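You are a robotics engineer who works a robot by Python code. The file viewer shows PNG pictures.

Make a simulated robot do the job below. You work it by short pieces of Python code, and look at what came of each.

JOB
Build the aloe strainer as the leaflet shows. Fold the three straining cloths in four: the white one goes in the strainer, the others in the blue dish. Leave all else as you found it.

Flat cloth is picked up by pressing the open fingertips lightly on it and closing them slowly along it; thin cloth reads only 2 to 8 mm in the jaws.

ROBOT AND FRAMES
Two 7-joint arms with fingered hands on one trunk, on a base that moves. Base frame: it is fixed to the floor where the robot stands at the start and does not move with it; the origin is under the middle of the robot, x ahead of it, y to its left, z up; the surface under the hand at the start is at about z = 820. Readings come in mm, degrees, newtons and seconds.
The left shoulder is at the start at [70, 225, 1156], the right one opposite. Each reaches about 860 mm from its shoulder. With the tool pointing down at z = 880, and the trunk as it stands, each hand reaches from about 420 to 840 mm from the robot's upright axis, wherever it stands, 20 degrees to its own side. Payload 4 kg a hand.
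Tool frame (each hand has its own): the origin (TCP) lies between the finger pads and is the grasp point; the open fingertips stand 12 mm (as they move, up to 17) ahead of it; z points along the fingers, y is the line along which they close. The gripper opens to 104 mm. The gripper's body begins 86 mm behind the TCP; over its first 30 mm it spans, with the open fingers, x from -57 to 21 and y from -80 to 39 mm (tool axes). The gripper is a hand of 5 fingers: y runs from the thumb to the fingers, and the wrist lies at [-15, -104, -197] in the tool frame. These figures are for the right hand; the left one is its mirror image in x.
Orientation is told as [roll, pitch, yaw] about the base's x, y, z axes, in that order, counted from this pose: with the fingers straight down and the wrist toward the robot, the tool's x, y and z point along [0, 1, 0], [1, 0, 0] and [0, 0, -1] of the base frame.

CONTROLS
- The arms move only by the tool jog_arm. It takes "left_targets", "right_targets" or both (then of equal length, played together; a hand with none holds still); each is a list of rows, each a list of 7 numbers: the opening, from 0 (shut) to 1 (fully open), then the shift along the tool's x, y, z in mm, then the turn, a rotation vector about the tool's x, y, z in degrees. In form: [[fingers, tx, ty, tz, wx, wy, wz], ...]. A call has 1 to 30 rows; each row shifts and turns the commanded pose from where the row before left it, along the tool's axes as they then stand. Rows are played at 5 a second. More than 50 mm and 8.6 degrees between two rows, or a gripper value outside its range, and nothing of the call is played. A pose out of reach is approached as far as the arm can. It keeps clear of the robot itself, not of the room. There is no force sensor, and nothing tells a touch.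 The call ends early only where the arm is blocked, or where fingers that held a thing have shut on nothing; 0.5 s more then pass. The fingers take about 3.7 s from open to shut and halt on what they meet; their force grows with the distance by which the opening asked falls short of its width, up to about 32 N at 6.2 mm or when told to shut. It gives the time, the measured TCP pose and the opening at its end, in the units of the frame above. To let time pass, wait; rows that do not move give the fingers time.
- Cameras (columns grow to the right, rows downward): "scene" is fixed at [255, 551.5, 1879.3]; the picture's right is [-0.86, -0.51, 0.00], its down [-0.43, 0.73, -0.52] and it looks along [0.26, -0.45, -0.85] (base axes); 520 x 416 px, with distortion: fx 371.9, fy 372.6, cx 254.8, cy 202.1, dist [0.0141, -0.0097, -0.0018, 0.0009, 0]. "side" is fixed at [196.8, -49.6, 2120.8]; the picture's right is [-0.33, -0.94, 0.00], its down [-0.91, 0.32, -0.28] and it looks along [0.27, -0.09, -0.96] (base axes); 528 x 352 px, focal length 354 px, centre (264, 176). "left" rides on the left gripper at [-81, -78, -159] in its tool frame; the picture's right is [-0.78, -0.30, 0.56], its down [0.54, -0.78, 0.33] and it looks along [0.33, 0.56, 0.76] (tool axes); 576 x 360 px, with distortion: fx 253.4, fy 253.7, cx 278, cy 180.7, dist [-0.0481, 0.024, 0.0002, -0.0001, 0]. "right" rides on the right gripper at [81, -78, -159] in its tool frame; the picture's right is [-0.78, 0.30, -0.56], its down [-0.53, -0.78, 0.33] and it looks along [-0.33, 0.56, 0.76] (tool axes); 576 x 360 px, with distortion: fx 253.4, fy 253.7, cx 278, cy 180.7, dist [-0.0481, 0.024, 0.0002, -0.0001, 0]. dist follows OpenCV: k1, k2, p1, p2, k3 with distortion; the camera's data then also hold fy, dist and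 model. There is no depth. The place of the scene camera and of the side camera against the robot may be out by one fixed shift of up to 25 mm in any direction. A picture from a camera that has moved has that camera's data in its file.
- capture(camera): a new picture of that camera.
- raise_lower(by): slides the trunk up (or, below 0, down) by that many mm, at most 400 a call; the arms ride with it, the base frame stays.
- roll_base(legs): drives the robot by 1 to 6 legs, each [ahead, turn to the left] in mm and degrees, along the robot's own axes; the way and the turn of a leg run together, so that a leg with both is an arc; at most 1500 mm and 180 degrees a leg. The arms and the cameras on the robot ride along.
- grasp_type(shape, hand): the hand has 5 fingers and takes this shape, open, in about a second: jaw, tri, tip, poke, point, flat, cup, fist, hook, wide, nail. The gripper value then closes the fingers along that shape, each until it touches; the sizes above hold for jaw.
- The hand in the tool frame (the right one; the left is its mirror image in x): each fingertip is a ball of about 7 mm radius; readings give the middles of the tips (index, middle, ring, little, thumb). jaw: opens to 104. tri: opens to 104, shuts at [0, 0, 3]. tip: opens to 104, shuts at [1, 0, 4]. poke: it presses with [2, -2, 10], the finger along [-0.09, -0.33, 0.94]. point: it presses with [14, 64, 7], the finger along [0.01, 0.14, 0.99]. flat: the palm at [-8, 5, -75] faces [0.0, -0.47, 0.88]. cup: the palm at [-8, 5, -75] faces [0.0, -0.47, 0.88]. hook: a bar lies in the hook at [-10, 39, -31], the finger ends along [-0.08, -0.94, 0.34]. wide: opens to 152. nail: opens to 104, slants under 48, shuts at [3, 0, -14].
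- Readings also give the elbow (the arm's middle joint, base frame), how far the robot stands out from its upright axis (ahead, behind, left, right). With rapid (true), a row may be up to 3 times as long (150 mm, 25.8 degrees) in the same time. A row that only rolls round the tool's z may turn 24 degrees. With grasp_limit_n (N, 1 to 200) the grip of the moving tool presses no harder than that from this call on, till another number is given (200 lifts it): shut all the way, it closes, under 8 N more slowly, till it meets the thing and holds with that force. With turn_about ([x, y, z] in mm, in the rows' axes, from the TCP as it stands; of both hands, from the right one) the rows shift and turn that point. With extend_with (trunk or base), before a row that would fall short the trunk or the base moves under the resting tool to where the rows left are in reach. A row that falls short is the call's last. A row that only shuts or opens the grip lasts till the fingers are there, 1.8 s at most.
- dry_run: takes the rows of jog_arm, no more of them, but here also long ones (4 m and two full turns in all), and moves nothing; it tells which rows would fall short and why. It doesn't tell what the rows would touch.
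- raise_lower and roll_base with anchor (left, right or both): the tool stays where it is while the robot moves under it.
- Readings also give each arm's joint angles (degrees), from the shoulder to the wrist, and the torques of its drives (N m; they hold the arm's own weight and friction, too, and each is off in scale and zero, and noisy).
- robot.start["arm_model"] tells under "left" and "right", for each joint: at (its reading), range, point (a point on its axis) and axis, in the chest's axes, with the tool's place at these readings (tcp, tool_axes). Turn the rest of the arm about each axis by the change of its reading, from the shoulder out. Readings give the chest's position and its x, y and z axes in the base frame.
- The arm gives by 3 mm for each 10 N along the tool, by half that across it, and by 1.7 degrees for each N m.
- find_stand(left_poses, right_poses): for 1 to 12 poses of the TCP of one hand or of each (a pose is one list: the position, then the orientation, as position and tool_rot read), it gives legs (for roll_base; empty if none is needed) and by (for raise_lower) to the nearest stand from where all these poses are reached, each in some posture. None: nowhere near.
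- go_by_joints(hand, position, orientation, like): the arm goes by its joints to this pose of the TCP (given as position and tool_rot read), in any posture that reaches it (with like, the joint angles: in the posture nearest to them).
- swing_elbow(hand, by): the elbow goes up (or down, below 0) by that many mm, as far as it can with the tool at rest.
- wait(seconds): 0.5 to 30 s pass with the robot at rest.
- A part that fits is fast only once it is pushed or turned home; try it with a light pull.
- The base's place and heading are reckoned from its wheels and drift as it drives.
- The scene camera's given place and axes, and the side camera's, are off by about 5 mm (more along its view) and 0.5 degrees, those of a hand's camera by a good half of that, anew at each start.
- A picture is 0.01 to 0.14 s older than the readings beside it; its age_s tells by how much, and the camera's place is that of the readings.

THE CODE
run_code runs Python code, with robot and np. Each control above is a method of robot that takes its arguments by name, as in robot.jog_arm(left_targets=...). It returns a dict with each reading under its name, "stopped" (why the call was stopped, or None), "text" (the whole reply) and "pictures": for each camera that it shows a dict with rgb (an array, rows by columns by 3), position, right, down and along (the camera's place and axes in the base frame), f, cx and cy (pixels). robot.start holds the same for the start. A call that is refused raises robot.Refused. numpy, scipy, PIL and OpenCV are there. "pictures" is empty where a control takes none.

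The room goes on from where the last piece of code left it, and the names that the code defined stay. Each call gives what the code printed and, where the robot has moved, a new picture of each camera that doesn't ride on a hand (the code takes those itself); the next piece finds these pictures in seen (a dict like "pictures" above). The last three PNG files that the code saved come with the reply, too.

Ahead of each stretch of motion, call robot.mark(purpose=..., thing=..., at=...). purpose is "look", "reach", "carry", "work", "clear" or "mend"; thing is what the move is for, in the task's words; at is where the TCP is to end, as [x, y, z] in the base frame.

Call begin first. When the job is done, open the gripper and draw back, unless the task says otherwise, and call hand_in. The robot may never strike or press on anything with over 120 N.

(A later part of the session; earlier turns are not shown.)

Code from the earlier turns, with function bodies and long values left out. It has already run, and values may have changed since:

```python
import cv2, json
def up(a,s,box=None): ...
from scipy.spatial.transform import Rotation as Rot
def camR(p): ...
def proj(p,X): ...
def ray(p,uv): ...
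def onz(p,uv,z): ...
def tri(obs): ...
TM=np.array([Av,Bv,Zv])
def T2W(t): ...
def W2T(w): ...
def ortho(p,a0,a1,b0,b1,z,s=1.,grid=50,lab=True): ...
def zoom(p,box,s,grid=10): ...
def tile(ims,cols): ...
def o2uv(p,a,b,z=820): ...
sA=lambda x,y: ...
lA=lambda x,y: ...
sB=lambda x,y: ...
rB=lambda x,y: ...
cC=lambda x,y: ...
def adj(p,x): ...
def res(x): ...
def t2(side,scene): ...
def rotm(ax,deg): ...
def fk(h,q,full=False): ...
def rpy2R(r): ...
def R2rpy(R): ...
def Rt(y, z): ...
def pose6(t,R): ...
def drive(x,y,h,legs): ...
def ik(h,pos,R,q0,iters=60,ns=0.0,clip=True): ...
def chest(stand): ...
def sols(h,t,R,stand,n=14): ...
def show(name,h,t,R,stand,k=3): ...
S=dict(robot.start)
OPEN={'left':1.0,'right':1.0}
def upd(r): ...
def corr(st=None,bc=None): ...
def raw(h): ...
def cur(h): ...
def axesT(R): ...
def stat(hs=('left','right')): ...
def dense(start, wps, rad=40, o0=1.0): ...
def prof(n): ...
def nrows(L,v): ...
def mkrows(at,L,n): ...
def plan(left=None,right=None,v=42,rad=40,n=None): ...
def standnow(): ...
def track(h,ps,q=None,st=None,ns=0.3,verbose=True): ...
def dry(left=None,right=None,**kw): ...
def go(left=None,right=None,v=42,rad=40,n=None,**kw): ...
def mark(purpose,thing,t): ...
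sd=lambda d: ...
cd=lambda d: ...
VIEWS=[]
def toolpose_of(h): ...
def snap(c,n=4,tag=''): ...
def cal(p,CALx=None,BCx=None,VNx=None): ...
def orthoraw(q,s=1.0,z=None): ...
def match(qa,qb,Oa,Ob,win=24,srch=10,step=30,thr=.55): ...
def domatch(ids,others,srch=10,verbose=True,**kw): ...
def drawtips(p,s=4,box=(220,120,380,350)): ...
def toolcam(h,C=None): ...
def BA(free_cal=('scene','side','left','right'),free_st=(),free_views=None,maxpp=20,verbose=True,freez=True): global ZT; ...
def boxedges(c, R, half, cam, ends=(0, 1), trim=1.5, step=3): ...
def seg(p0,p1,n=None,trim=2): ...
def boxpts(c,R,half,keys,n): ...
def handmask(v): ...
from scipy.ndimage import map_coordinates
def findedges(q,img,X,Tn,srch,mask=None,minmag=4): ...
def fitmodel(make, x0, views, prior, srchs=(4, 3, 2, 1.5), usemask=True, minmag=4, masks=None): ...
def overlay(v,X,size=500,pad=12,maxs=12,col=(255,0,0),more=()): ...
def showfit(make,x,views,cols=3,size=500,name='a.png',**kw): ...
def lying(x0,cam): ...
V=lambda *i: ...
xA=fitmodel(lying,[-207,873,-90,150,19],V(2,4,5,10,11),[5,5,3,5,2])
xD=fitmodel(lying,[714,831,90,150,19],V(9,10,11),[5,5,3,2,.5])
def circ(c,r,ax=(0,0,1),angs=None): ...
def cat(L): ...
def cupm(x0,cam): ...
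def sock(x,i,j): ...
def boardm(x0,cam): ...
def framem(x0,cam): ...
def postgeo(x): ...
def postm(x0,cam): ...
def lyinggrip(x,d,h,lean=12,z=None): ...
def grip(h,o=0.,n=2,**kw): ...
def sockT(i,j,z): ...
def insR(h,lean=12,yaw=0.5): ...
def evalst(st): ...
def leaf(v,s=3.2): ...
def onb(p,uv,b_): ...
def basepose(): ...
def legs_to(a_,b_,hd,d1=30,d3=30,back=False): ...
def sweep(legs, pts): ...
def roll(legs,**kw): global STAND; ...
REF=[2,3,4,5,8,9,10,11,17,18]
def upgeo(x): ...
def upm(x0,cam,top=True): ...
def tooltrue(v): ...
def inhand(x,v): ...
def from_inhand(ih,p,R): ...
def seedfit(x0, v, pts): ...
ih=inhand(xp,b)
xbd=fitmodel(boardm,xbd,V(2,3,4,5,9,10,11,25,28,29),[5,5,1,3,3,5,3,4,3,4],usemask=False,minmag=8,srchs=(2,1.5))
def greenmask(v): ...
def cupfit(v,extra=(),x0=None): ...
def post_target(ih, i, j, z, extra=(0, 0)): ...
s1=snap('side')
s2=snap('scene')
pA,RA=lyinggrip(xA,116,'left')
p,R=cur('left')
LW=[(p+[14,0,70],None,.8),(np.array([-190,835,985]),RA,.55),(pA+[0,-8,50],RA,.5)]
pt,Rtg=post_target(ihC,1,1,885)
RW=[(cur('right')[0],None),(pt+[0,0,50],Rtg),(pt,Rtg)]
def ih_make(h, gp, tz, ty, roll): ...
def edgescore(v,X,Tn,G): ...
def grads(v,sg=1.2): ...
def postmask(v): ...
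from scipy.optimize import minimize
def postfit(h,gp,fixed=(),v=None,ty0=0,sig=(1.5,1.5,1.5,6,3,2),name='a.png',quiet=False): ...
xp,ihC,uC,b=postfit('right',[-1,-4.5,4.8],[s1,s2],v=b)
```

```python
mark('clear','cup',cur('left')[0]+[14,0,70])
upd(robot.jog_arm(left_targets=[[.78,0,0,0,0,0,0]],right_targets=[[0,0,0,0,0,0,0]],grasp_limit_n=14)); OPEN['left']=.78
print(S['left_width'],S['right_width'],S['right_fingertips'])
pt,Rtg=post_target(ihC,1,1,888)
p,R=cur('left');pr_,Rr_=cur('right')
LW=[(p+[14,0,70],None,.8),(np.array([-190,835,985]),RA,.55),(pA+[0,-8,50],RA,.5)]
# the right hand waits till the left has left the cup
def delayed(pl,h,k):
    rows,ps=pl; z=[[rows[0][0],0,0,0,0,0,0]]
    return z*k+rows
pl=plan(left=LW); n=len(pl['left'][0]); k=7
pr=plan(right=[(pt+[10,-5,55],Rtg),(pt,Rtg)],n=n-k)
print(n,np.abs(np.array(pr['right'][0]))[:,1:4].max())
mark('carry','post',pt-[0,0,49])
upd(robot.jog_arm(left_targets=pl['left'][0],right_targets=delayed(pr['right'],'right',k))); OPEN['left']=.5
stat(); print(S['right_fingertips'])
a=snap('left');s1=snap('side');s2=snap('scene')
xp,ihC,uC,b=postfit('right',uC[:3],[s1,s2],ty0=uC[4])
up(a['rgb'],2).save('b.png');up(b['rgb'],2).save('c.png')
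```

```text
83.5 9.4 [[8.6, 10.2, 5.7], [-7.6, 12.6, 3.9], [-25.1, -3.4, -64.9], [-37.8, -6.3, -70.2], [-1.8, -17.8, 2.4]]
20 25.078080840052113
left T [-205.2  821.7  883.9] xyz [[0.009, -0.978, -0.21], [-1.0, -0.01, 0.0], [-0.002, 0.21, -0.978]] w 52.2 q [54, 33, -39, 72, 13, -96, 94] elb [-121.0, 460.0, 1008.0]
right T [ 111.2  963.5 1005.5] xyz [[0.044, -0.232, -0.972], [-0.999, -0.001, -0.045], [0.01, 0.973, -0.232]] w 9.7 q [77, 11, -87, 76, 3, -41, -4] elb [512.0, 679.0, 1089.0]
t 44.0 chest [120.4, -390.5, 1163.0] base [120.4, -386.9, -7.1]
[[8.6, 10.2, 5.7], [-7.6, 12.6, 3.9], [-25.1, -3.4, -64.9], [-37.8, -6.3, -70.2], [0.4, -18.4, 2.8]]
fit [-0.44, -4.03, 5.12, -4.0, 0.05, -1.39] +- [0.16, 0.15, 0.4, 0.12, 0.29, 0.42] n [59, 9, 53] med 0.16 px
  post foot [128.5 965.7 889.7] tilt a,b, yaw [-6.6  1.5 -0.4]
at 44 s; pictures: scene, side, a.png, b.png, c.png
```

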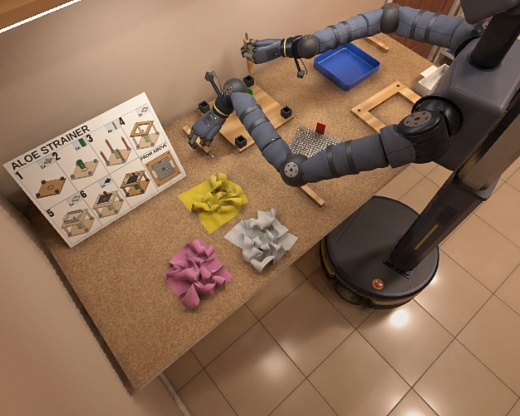

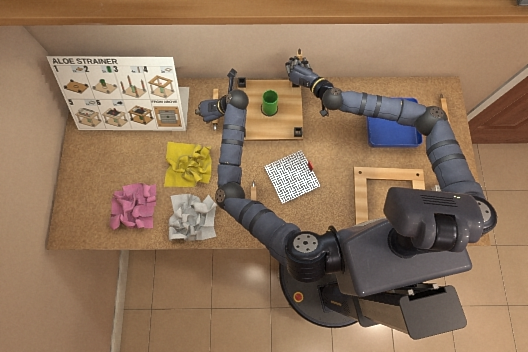

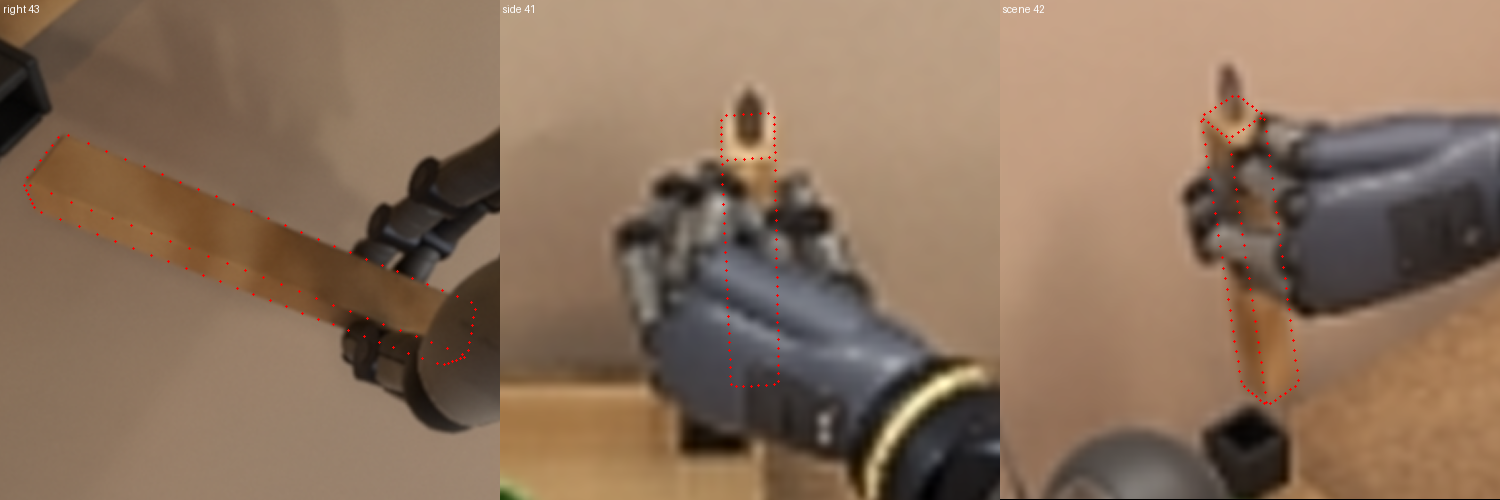

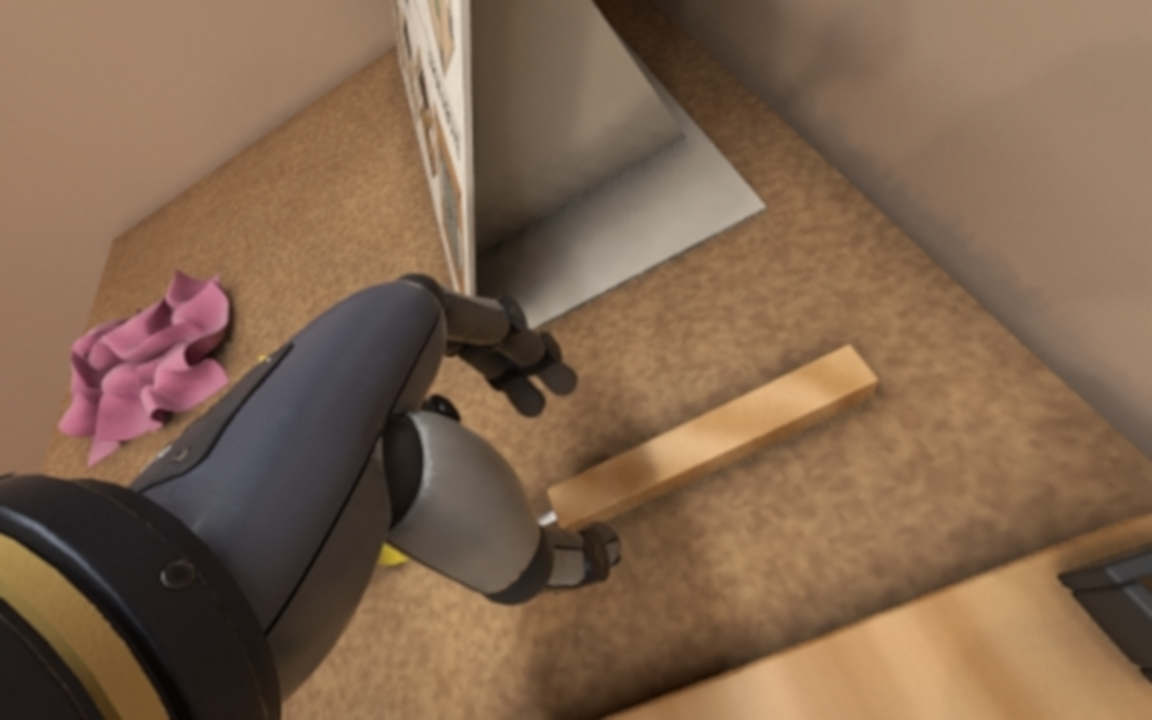

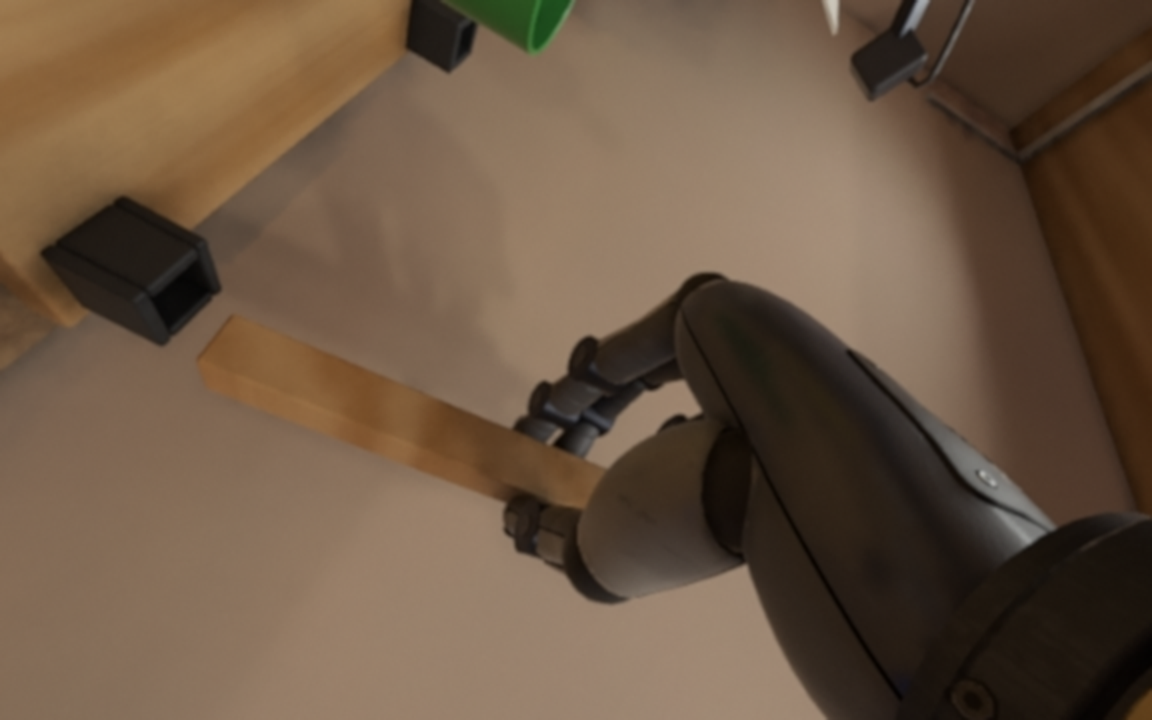

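```python
domatch([a['id']],REF,verbose=False);BA(free_cal=(),freez=False,free_st=(1,),free_views=[28,29,a['id']])
def sockm(x0,cam):
    def geo(x): return np.array([x[0],x[1],x[2]-14]),rotm([0,0,1],x[3]),np.array([x[4]/2,x[5]/2,14])
    c,R,hf=geo(x0); v=R.T@(cam-c)
    K=[e for e in boxedges(c,R,hf,cam) if (e[0][1]*v[e[1][0]]>hf[e[1][0]])!=(e[0][2]*v[e[1][1]]>hf[e[1][1]])]
    return lambda x:boxpts(*geo(x),K,(10,10,10))
def woodfree(v,xp):
    # mask of the post's own outline
    m=np.zeros(v['rgb'].shape[:2],np.uint8); c,R,hf=upgeo(xp)
    cs=np.array([c+R@(hf*[i,j,k]) for i in(-1,1) for j in(-1,1) for k in(-1,1)]); uv=proj(cal(v),T2W(cs))
    cv2.fillConvexPoly(m,cv2.convexHull(uv.round().astype(np.int32)),1); return cv2.dilate(m,np.ones((5,5),np.uint8))>0
def sockfit(i,j,vs,xp=None):
    return fitmodel(sockm,np.r_[sockT(i,j,866.5),xbd[2],29.5,29],vs,[2,2,.3,.1,.5,.5],srchs=(3,2,1.5),minmag=8,usemask=False,masks=None if xp is None else [woodfree(v,xp) for v in vs])
print(sockT(1,1,866.5)); xs=sockfit(1,1,[b],xp); xs2=sockfit(1,1,[s2],xp)
pt,Rtg=post_target(ihC,1,1,873)
go(right=[(pt,Rtg)],v=15)
s1=snap('side');s2=snap('scene')
xp,ihC,uC,b=postfit('right',uC[:3],[s1,s2],ty0=uC[4])
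xs=sockfit(1,1,[b],xp); xs2=sockfit(1,1,[s2],xp); print(S['right_fingertips'])
tile([overlay(v,sockm(xs,W2T(cal(v)['position']))(xs)[0],700,pad=20,more=[upm(xp,W2T(cal(v)['position']))(xp)[0]],maxs=16) for v in (b,s2)],2).save('b.png')
```

```text
cost 31 n 232 med 0.11 90% 0.29 ZT 819.91 +-1.00
stand 1 [5.99, -3.81, 0.42]
 view 28 [-0.02, 0.07, 0.02, -0.04, 0.02, 0.03]
 view 29 [-0.04, 0.66, -0.02, 0.02, -0.06, 0.04]
 view 40 [0.07, -1.46, -0.18, 0.06, -0.01, 0.03]
[116.  968.3 866.5]
fit [118.57, 963.57, 869.72, 0.5, 28.9, 28.82] +- [0.3, 0.76, 0.5, 0.09, 0.16, 0.29] n [60] med 0.07 px
fit [116.52, 968.0, 866.5, 0.49, 27.49, 28.96] +- [0.49, 0.47, 0.3, 0.1, 0.88, 0.43] n [49] med 0.10 px
right at [110.8 963.4 990.6] off [-1.3  0.3  0.7] ang 0.3 w 9.7 q [70, 12, -82, 76, -10, -36, 3]
fit [0.21, -4.21, 4.85, -4.13, 0.1, -0.74] +- [0.39, 0.15, 0.34, 0.12, 0.26, 0.5] n [47, 11, 54] med 0.13 px
  post foot [115.5 968.3 873.1] tilt a,b, yaw [-0.4 -0.1  1.3]
fit [118.26, 963.4, 869.25, 0.5, 28.87, 28.88] +- [0.28, 0.7, 0.39, 0.09, 0.17, 0.28] n [48] med 0.06 px
fit [116.79, 968.52, 866.52, 0.5, 28.15, 29.13] +- [0.54, 0.64, 0.3, 0.1, 0.96, 0.53] n [32] med 0.12 px
[[8.6, 10.2, 5.7], [-7.6, 12.6, 3.9], [-25.1, -3.4, -64.9], [-37.8, -6.3, -70.2], [0.4, -18.4, 2.8]]
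at 46 s; pictures: scene, side, a.png, b.png
```

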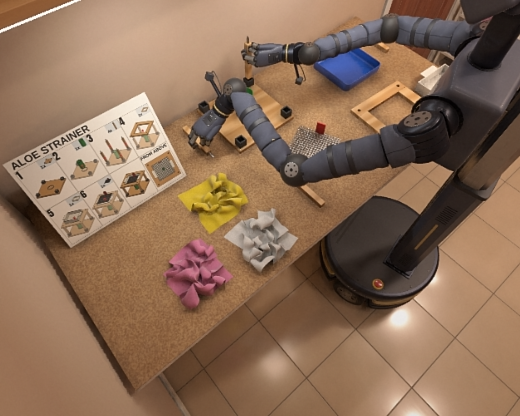

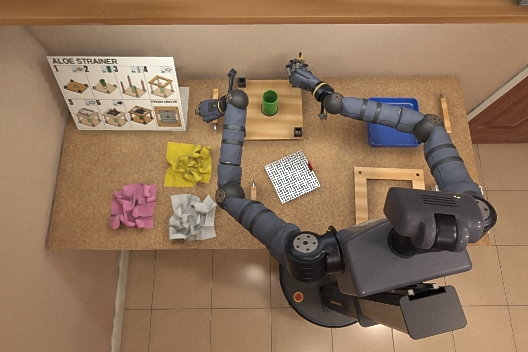

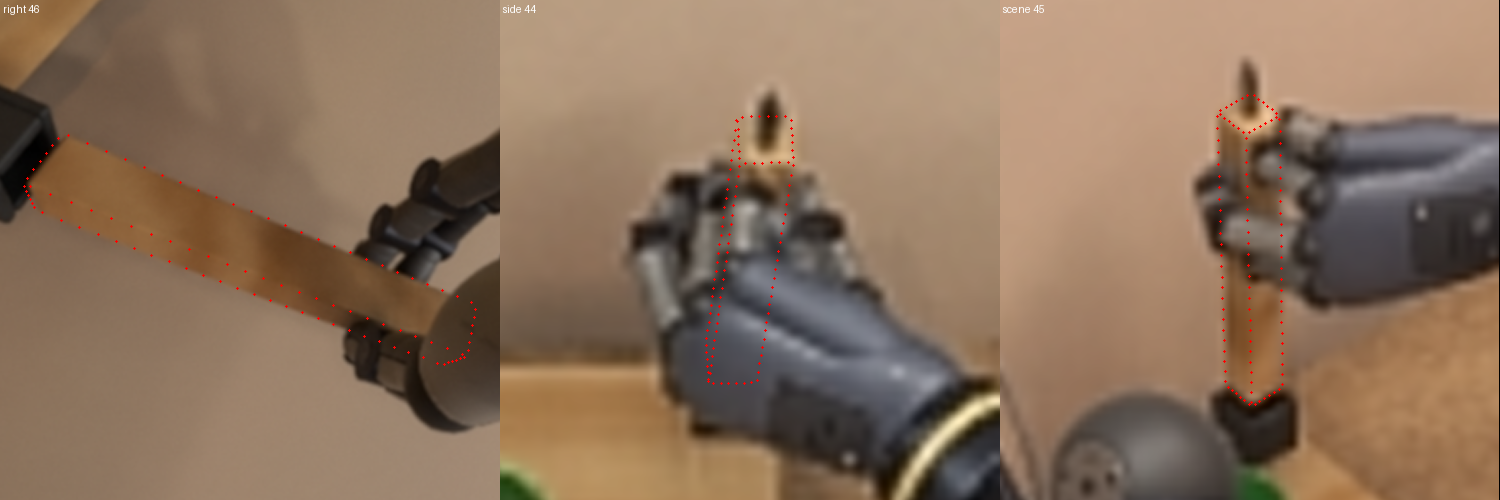

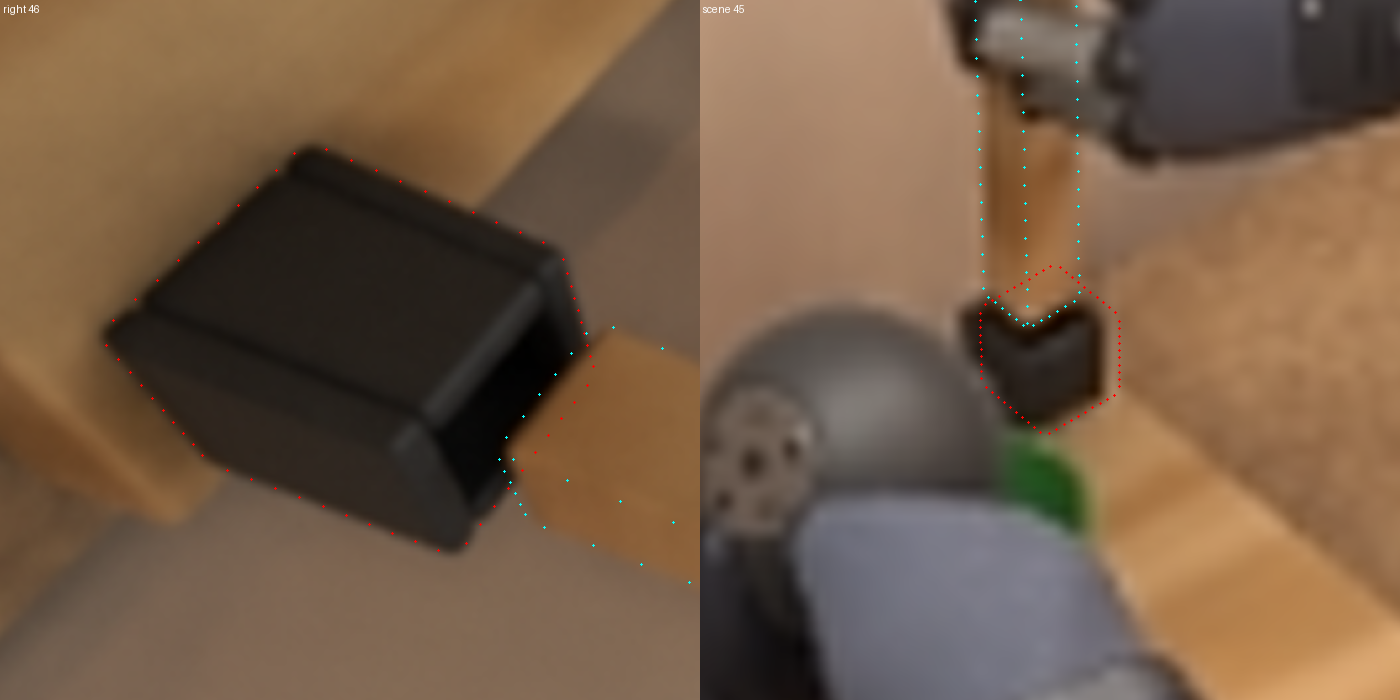

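```python
def rel(h,d,n=None,v=5,o=None,**kw):
    # plain shift in table coordinates, from the commanded pose
    R=cur(h)[1]; d=np.array(d,float); n=n or max(1,int(np.ceil(np.linalg.norm(d)/v))); o=OPEN[h] if o is None else o
    p0=cur(h)[0]; r=upd(robot.jog_arm(**{h+'_targets':[[o]+[float(x) for x in R.T@T2W(d/n)]+[0,0,0]]*n},**kw)); OPEN[h]=o
    p,R2=cur(h); print(h,'moved',p-p0,'at',p,'turn',np.round(W2T(Rot.from_matrix(R2@R.T).as_rotvec(degrees=True)),2).tolist(),'w',S[h+'_width'],'tq',S[h+'_joint torques']); return r
mark('work','post',cur('right')[0]+[.7,0,-35])
print(S['right_joint torques'])
R=cur('right')[1]
rows=[[0]+[float(x) for x in R.T@T2W(d)]+[0,0,0] for d in ([.8,0,-3],[0,0,-3],[0,0,-3.5],[0,0,-3.5])]
upd(robot.jog_arm(right_targets=rows)); stat(['right']); print(S['right_joint torques'],S['right_fingertips'])
s1=snap('side');s2=snap('scene');b=snap('right')
p,R=tooltrue(b); xe=from_inhand(ihC,p,R); print('expected',xe)
tile([overlay(v,upm(xe,W2T(cal(v)['position']))(xe)[0],750,pad=20,maxs=16) for v in (b,s2)],2).save('b.png')
```

```text
[18.73, -0.7, 6.46, 2.65, -0.51, -0.09, -0.18]
right T [111.6 963.6 977.5] xyz [[-0.059, -0.208, -0.976], [-0.998, -0.021, 0.065], [-0.034, 0.978, -0.206]] w 9.7 q [68, 12, -82, 75, -12, -35, 4] elb [518.0, 666.0, 1045.0]
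t 46.8 chest [120.6, -390.4, 1163.0] base [120.4, -386.9, -7.1]
[18.53, -1.0, 6.57, 2.8, -0.69, 0.05, -0.13] [[8.6, 10.2, 5.7], [-7.6, 12.6, 3.9], [-25.1, -3.4, -64.9], [-37.8, -6.3, -70.2], [0.4, -18.4, 2.8]]
expected [116.1 968.5 860.   -0.4  -0.    1.3]
at 47 s; pictures: scene, side, b.png
```

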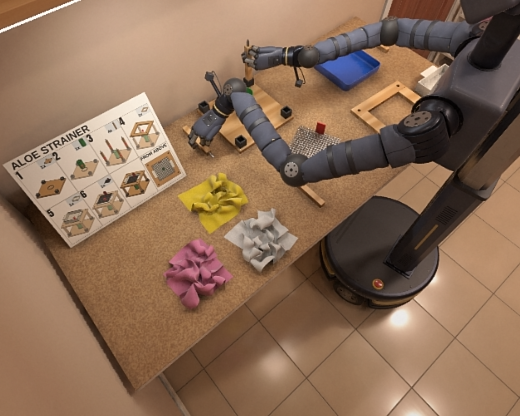

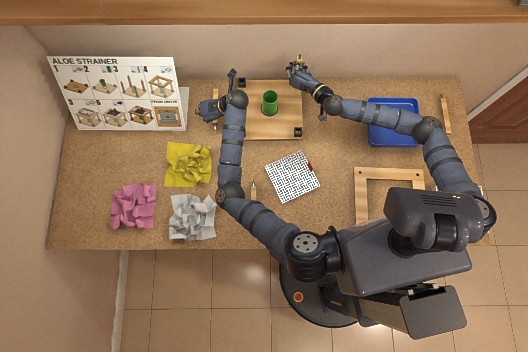

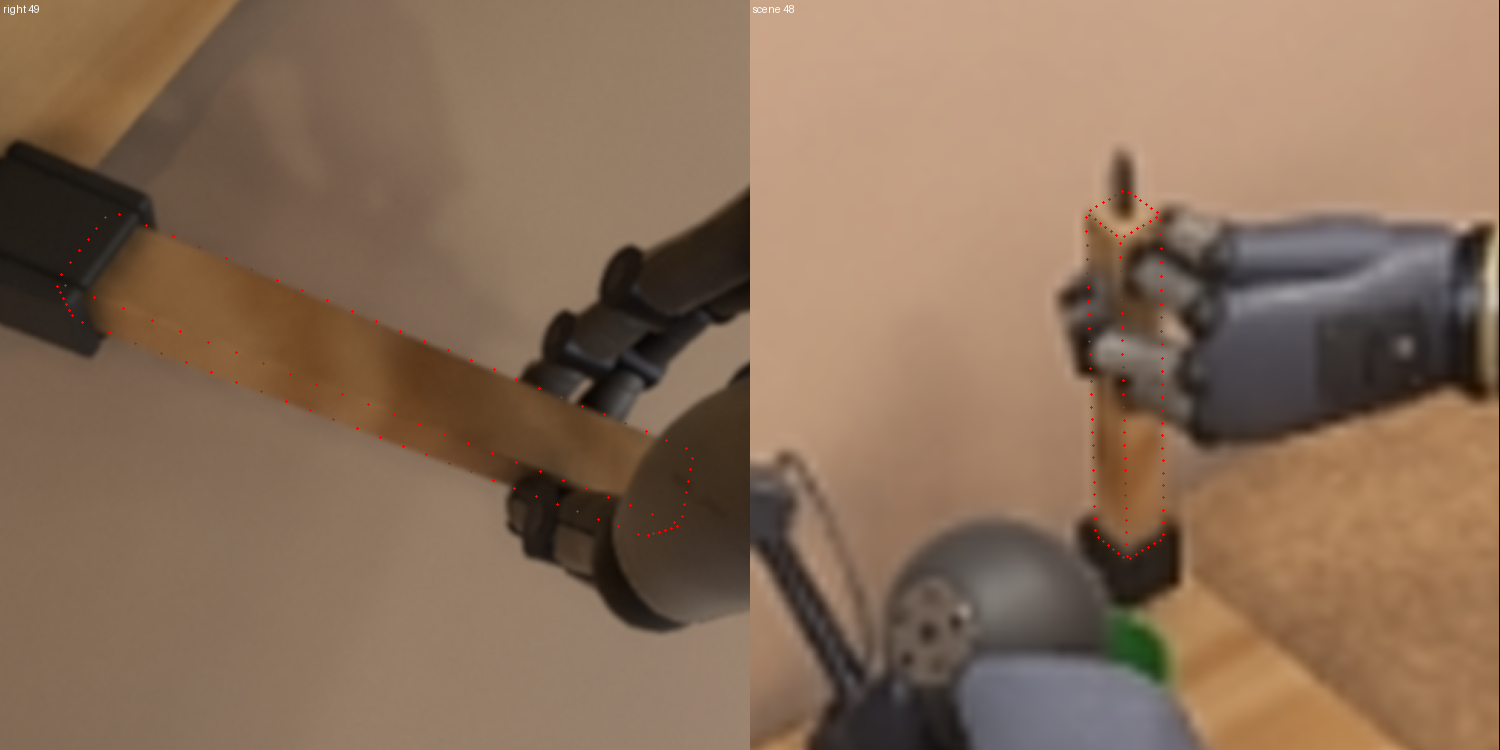

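```python
def force(h,tq0):
    c,Rc=standnow(); q=np.array(S[h+'_joint angles'],float); p,R,pts,axs=fk(h,q,True); J=np.cross(axs,(p-pts)/1000)
    return W2T(Rc@np.linalg.lstsq(J,-(np.array(S[h+'_joint torques'])-tq0),rcond=None)[0])
tq0=np.array(S['right_joint torques'])
rel('right',[0,0,-19],v=5); print('F',force('right',tq0),S['right_fingertips'])
rel('right',[0,0,-5],v=2.5); print('F',force('right',tq0),S['right_fingertips'])
s1=snap('side');s2=snap('scene');b=snap('right')
p,R=tooltrue(b); xe=from_inhand(ihC,p,R); print('expected',xe)
tile([overlay(v,upm(xe,W2T(cal(v)['position']))(xe)[0],750,pad=20,maxs=16) for v in (b,s2)],2).save('b.png')
```

```text
right moved [  0.2  -0.2 -18.9] at [111.8 963.4 958.6] turn [0.1, 0.0, -0.01] w 9.7 tq [17.8, -0.91, 5.91, 2.62, -0.52, 0.03, -0.09]
F [0.1 0.1 1.2] [[8.6, 10.2, 5.7], [-7.6, 12.6, 3.9], [-25.1, -3.4, -64.9], [-37.8, -6.3, -70.2], [0.4, -18.4, 2.8]]
right moved [ 0.2 -0.2 -4.4] at [112.  963.1 954.2] turn [-0.0, 0.1, -0.0] w 10.1 tq [15.95, -0.52, 5.13, 2.18, -0.15, 0.0, -0.02]
F [-0.4  0.5  3.6] [[8.6, 10.2, 5.7], [-7.6, 12.6, 3.9], [-25.1, -3.4, -64.9], [-37.8, -6.3, -70.2], [0.4, -18.4, 2.8]]
expected [116.5 968.2 836.6  -0.4  -0.1   1.3]
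at 50 s; pictures: scene, side, b.png
```

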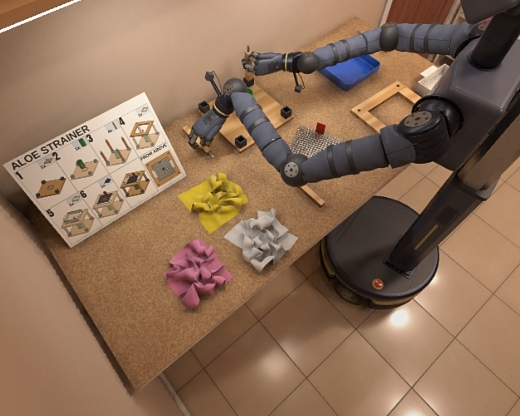

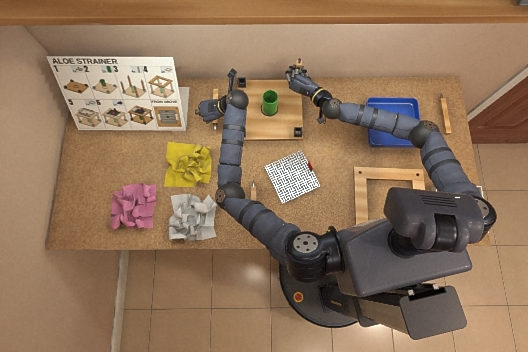

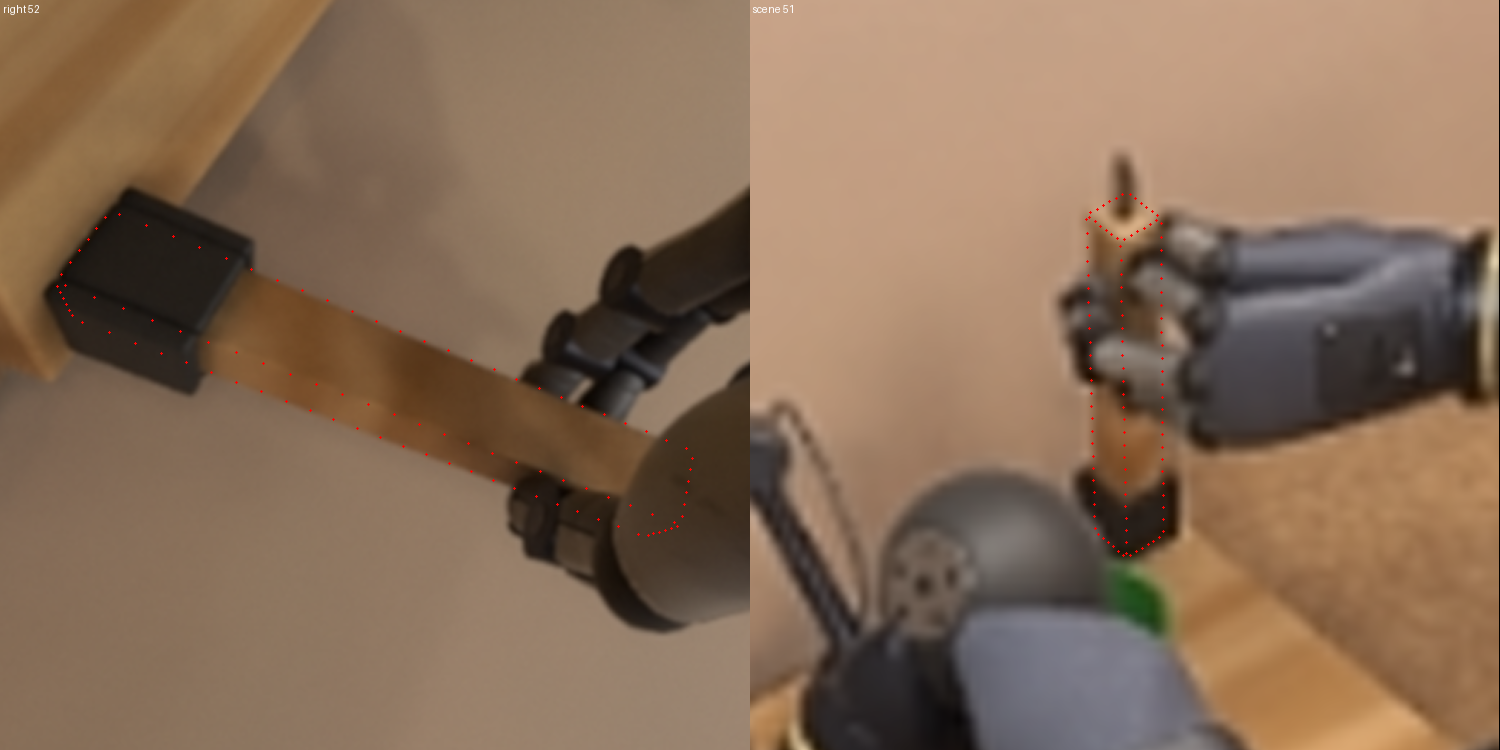

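```python
b0=b
rel('right',[0,0,-5],v=2.5); print('F',force('right',tq0),[S['right_fingertips'][k] for k in(0,1,4)])
b1=snap('right')
rel('right',[0,0,11],v=3); print('F',force('right',tq0),[S['right_fingertips'][k] for k in(0,1,4)])
s1=snap('side');s2=snap('scene');b=snap('right')
tile([zoom(v,(60,110,330,300),3,0) for v in (b0,b1,b)],2).save('b.png')
```

```text
right moved [ 0.2 -0.2 -1. ] at [112.1 963.  953.2] turn [0.09, 0.3, -0.01] w 10.1 tq [11.49, -0.18, 2.96, 1.91, 0.69, 0.04, 0.21]
F [-2.2  4.   8.8] [[8.6, 10.2, 5.7], [-7.6, 12.6, 3.9], [-1.7, -18.2, 3.2]]
right moved [-0.   0.6  6.8] at [112.1 963.6 960. ] turn [-0.4, -0.11, -0.07] w 10.1 tq [18.33, -0.48, 6.36, 3.43, -0.5, 0.01, -0.12]
F [-3.5  4.  -1. ] [[8.6, 10.2, 5.7], [-7.6, 12.6, 3.9], [0.1, -17.0, 2.8]]
at 52 s; pictures: scene, side, b.png
```

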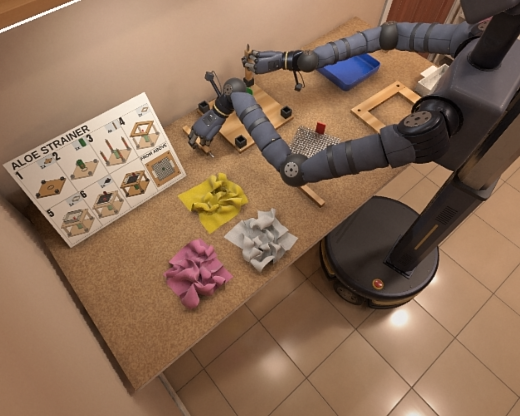

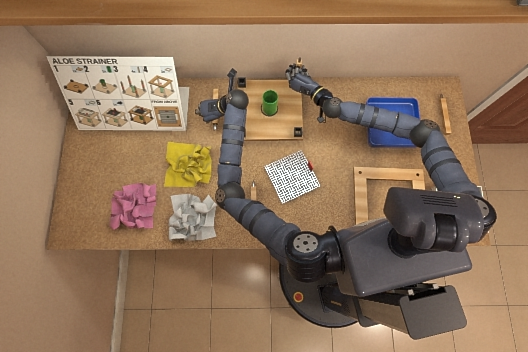

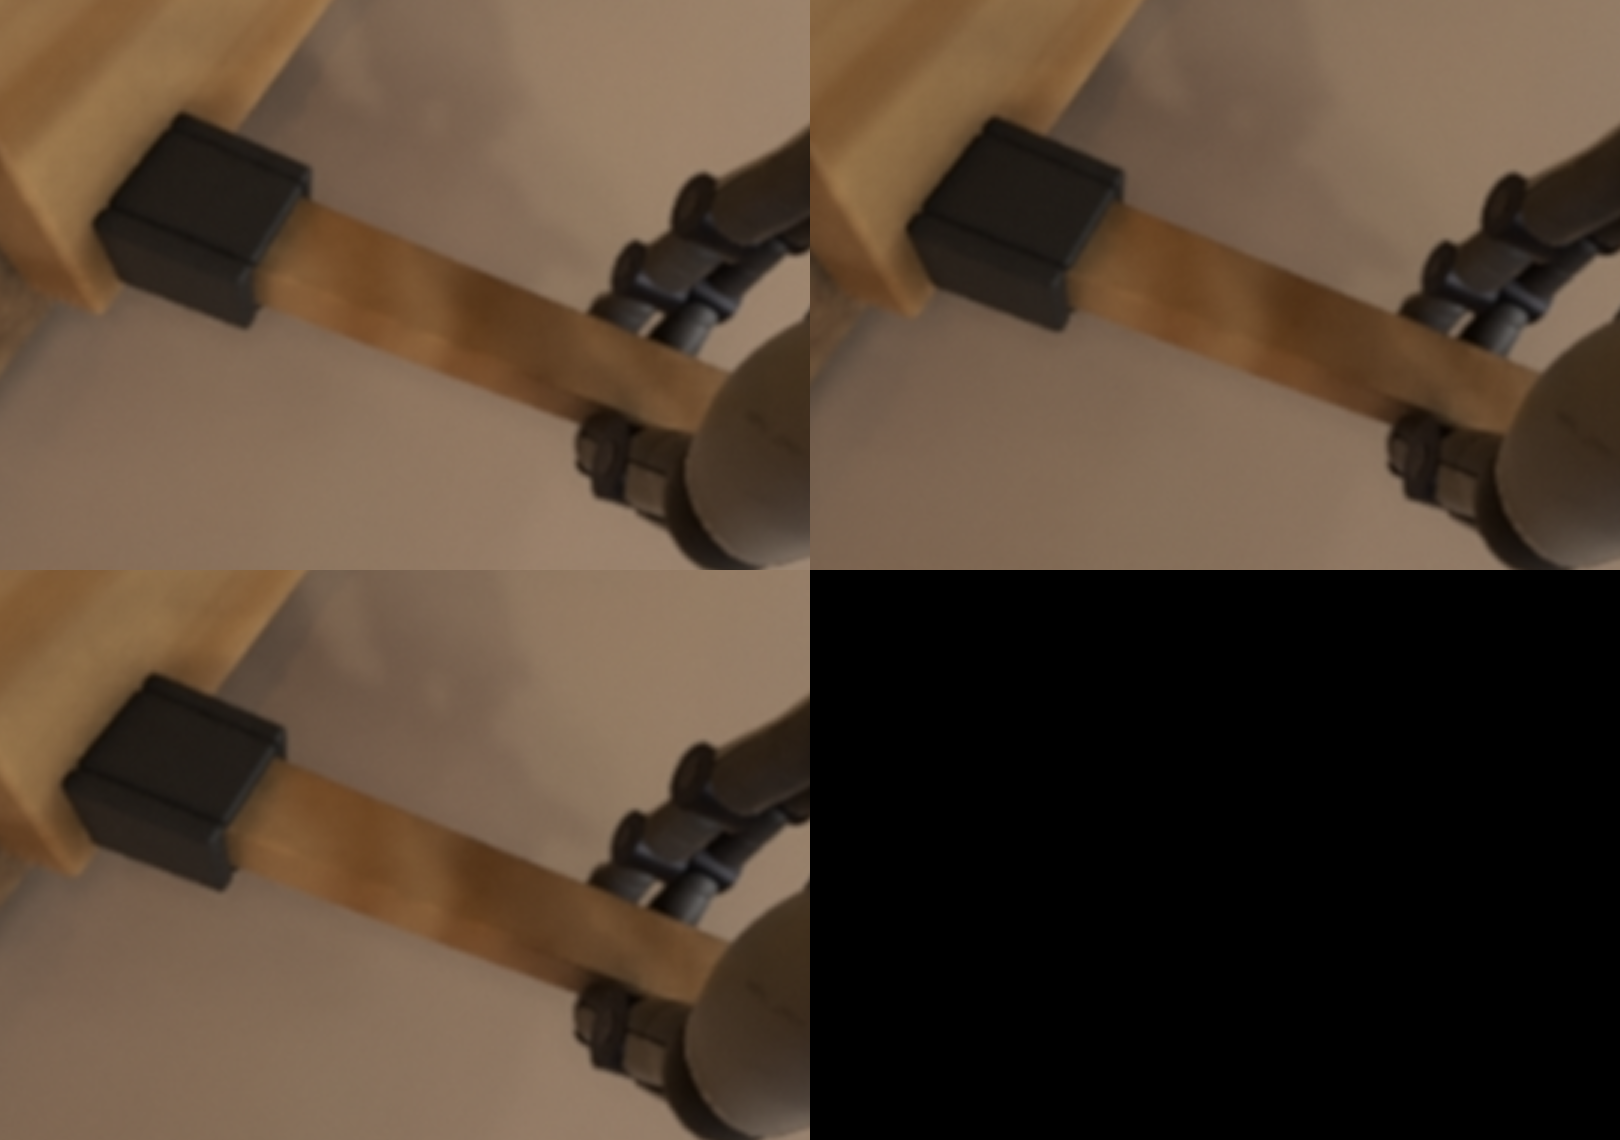

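```python
rel('right',[0,0,-10],v=3.4,grasp_limit_n=28); print('F',force('right',tq0),[S['right_fingertips'][k] for k in(0,1,4)])
rel('right',[0,0,-10],v=3.4); print('F',force('right',tq0),[S['right_fingertips'][k] for k in(0,1,4)])
b1=snap('right');s2=snap('scene')
tile([zoom(v,(60,110,330,300),3,0) for v in (b0,b1)],2).save('b.png')
```

```text
right moved [-0.8 -0.3 -5.3] at [111.4 963.4 954.7] turn [0.39, 0.21, 0.07] w 7.6 tq [13.64, -0.08, 3.85, 1.68, 0.27, -0.01, 0.07]
F [-0.8  1.   6.8] [[12.9, 9.4, 3.7], [-12.0, 10.7, 4.0], [-0.9, -19.2, 3.0]]
right moved [ 0.5 -0.6 -5.3] at [111.9 962.8 949.4] turn [0.3, 0.11, 0.08] w 7.9 tq [9.37, 0.98, 1.16, 0.71, 1.28, 0.08, 0.32]
F [-2.2  2.6 12.8] [[7.7, 10.4, 4.9], [-12.0, 12.0, 3.2], [-3.7, -18.5, 3.0]]
at 54 s; pictures: scene, side, b.png
```

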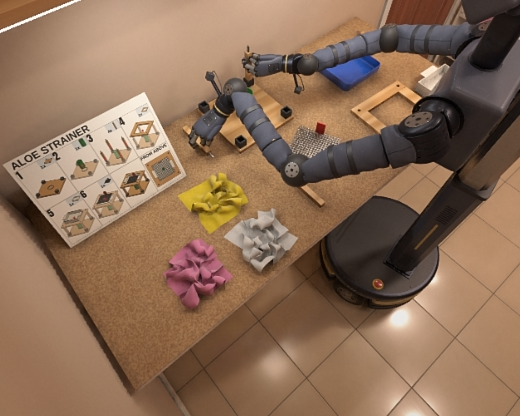

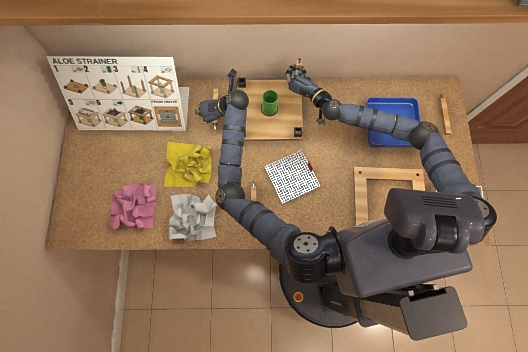

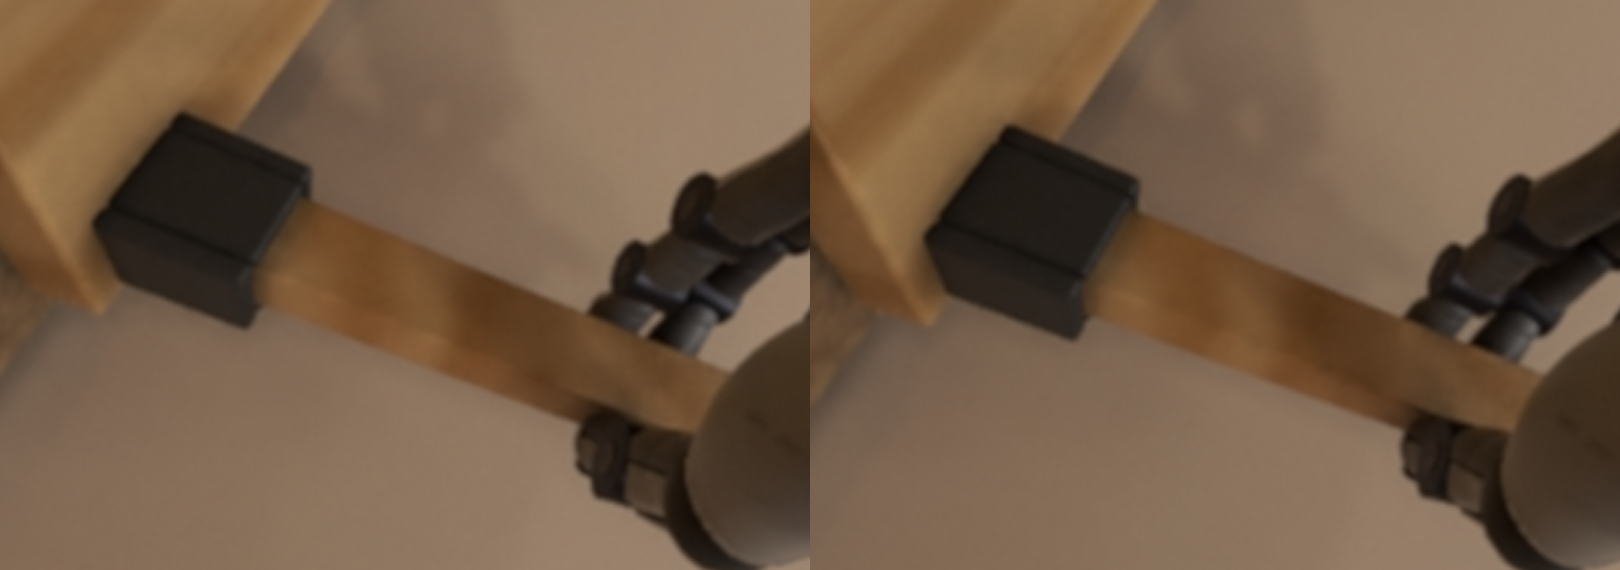

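```python
rel('right',[0,0,-9],v=3); print('F',force('right',tq0),[S['right_fingertips'][k] for k in(0,1,4)])
b1=snap('right')
rel('right',[0,0,22],v=5.5,grasp_limit_n=14); print('F',force('right',tq0),[S['right_fingertips'][k] for k in(0,1,4)])
b2=snap('right')
rel('right',[0,0,5],v=2.5); print('F',force('right',tq0),[S['right_fingertips'][k] for k in(0,1,4)])
b3=snap('right')
tile([zoom(v,(60,110,330,300),3,0) for v in (b0,b1,b2,b3)],2).save('b.png')
```

```text
right moved [-0.2 -0.6 -4.5] at [111.7 962.2 944.9] turn [0.3, 0.11, -0.02] w 7.9 tq [4.53, 1.11, -0.84, -0.28, 2.08, -0.08, 0.54]
F [-1.9  3.4 19.2] [[6.5, 9.6, 4.0], [-16.1, 12.5, 3.6], [-8.7, -16.7, 2.1]]
right moved [0.1 1.  8.1] at [111.8 963.2 953. ] turn [-0.99, -0.42, -0.13] w 8.6 tq [18.25, -0.41, 6.07, 2.59, -0.61, 0.02, -0.13]
F [-1.   0.5  0.5] [[10.6, 10.2, 5.6], [-8.9, 13.3, 4.6], [-4.6, -18.1, 3.3]]
right moved [0.7 0.4 4.5] at [112.5 963.5 957.5] turn [0.0, 0.0, 0.0] w 9.4 tq [18.07, -0.6, 6.22, 3.51, -0.6, 0.14, -0.07]
F [-3.4  4.3 -0.7] [[8.3, 9.7, 4.7], [-8.9, 13.3, 4.6], [-4.2, -17.7, 3.2]]
at 58 s; pictures: scene, side, b.png
```

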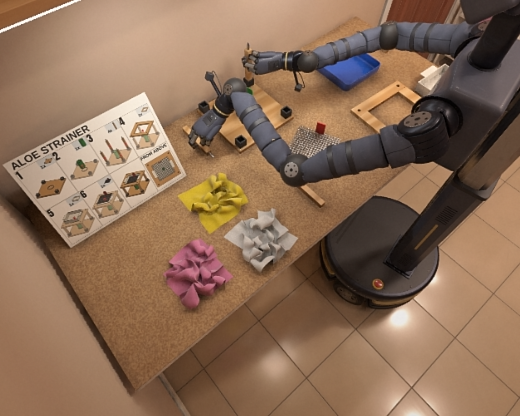

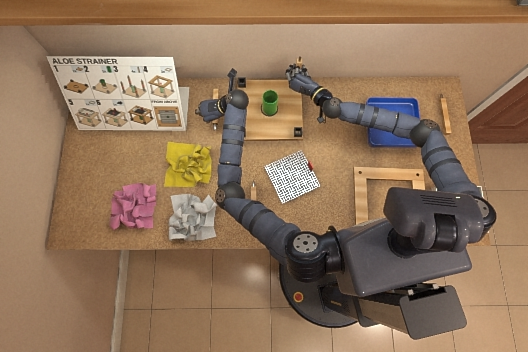

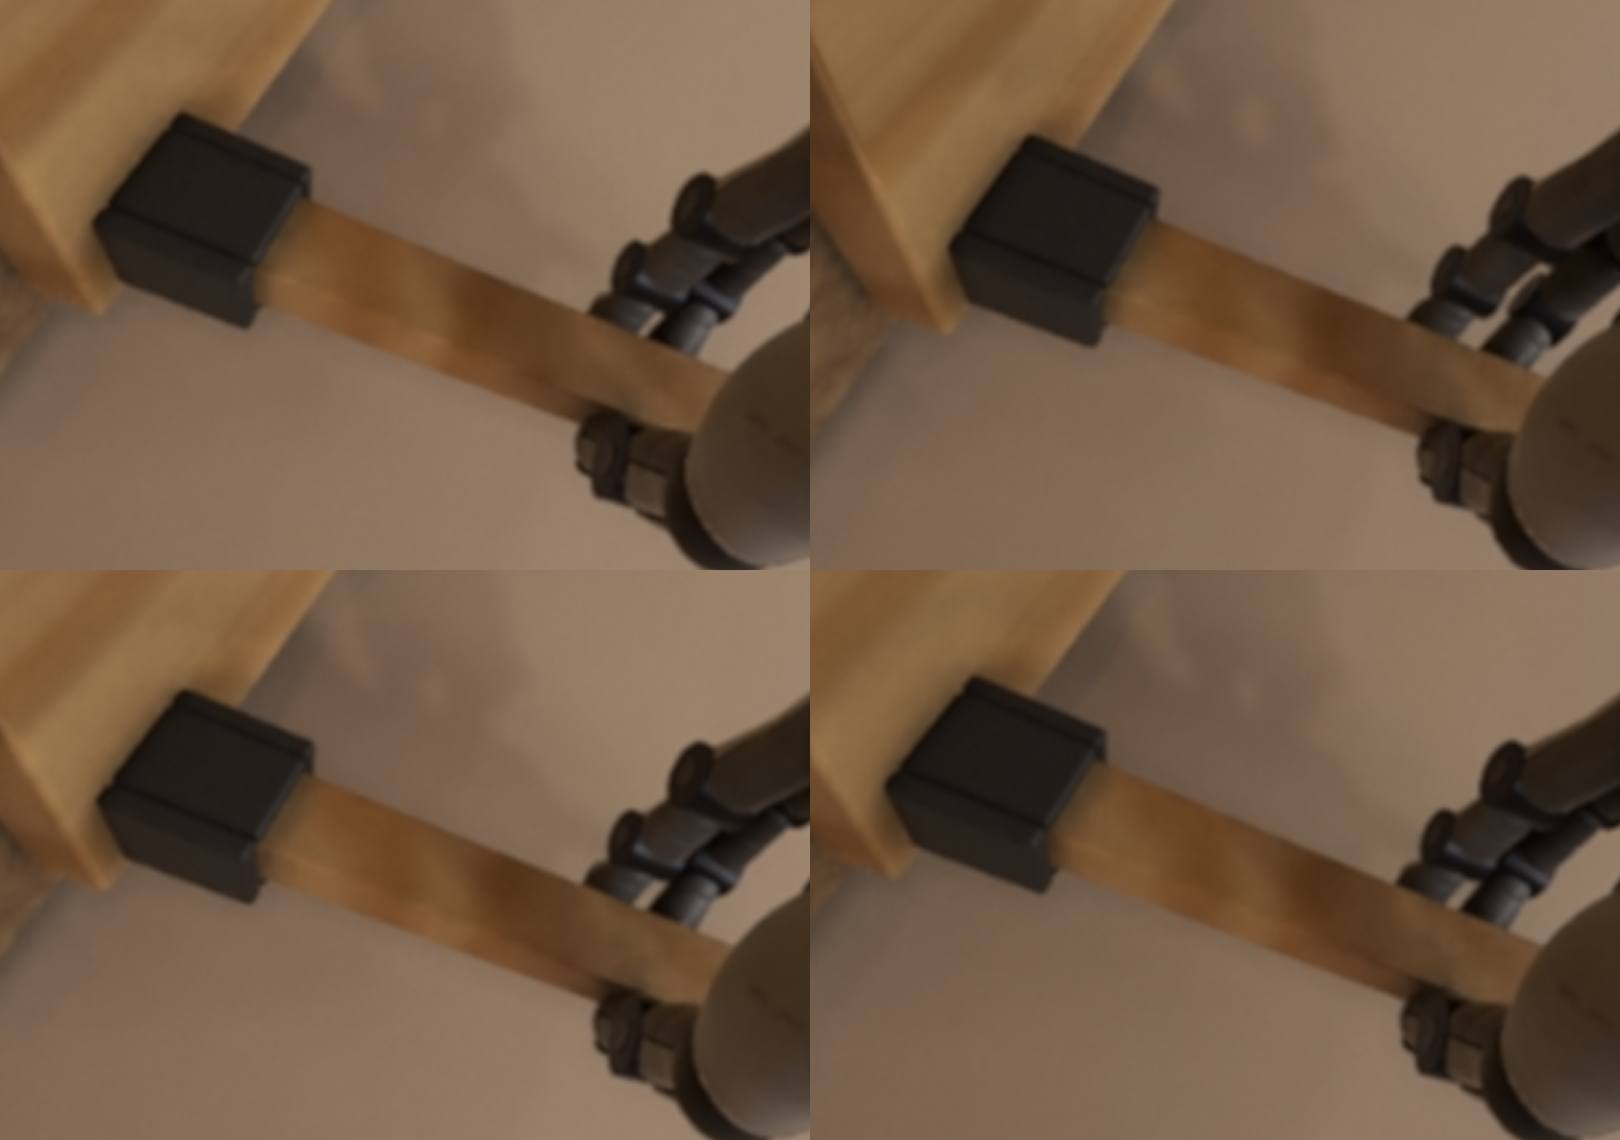

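```python
rel('right',[0,0,-6],v=3)
mark('clear','post',cur('right')[0]+[0,-45,10])
grip('right',.5,1)
xA=fitmodel(lying,xA,[a],[3,3,2,.1,.05],srchs=(4,3,2,1.5)); pA,RA=lyinggrip(xA,116,'left')
xD=fitmodel(lying,xD,V(9,10,11,13,16,21),[5,5,3,.3,.1]); pD,RD=lyinggrip(xD,114,'right',10)
p,R=cur('right'); zt=W2T(R[:,2])
RW=[(p-zt*50,None,.5),(p-zt*60+[130,-30,40],None,.5),(pD+[-30,-5,110],RD,.5),(pD+[0,0,50],RD,.5)]
LW=[(pA,RA,.45)]
dry(right=RW)
```

```text
right moved [-0.1 -0.1 -5.9] at [112.4 963.4 951.6] turn [0.0, -0.1, 0.0] w 9.7 tq [17.98, -1.71, 6.19, 2.84, -0.57, 0.31, 0.0]
right width 52.2 tips [[9.2, 32.8, 3.7], [-9.2, 33.8, 4.0], [0.2, -33.5, 2.8]] at [111.6 963.2 951.5]
fit [-204.69, 871.62, -89.42, 149.51, 19.51] +- [0.06, 0.13, 0.07, 0.16, 0.06] n [83] med 0.15 px
fit [703.61, 829.93, 90.53, 149.73, 19.68] +- [0.15, 0.25, 0.16, 0.27, 0.08] n [98, 97, 97, 56, 77, 5] med 0.17 px
20 rows; every row is in reach
right fingertips at the last pose, as now bent (base frame): [[581.0, -916.0, 883.0], [598.0, -921.0, 880.0], [609.0, -968.0, 935.0], [621.0, -972.0, 941.0], [568.0, -982.0, 883.0]]
right track: max err 0.0 min margin 17 q end [ 74  55 -75  35 119 -98 -95] elbow end [ 745.  617. 1112.] min elbow z 1016
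at 60 s; pictures: scene, side
```

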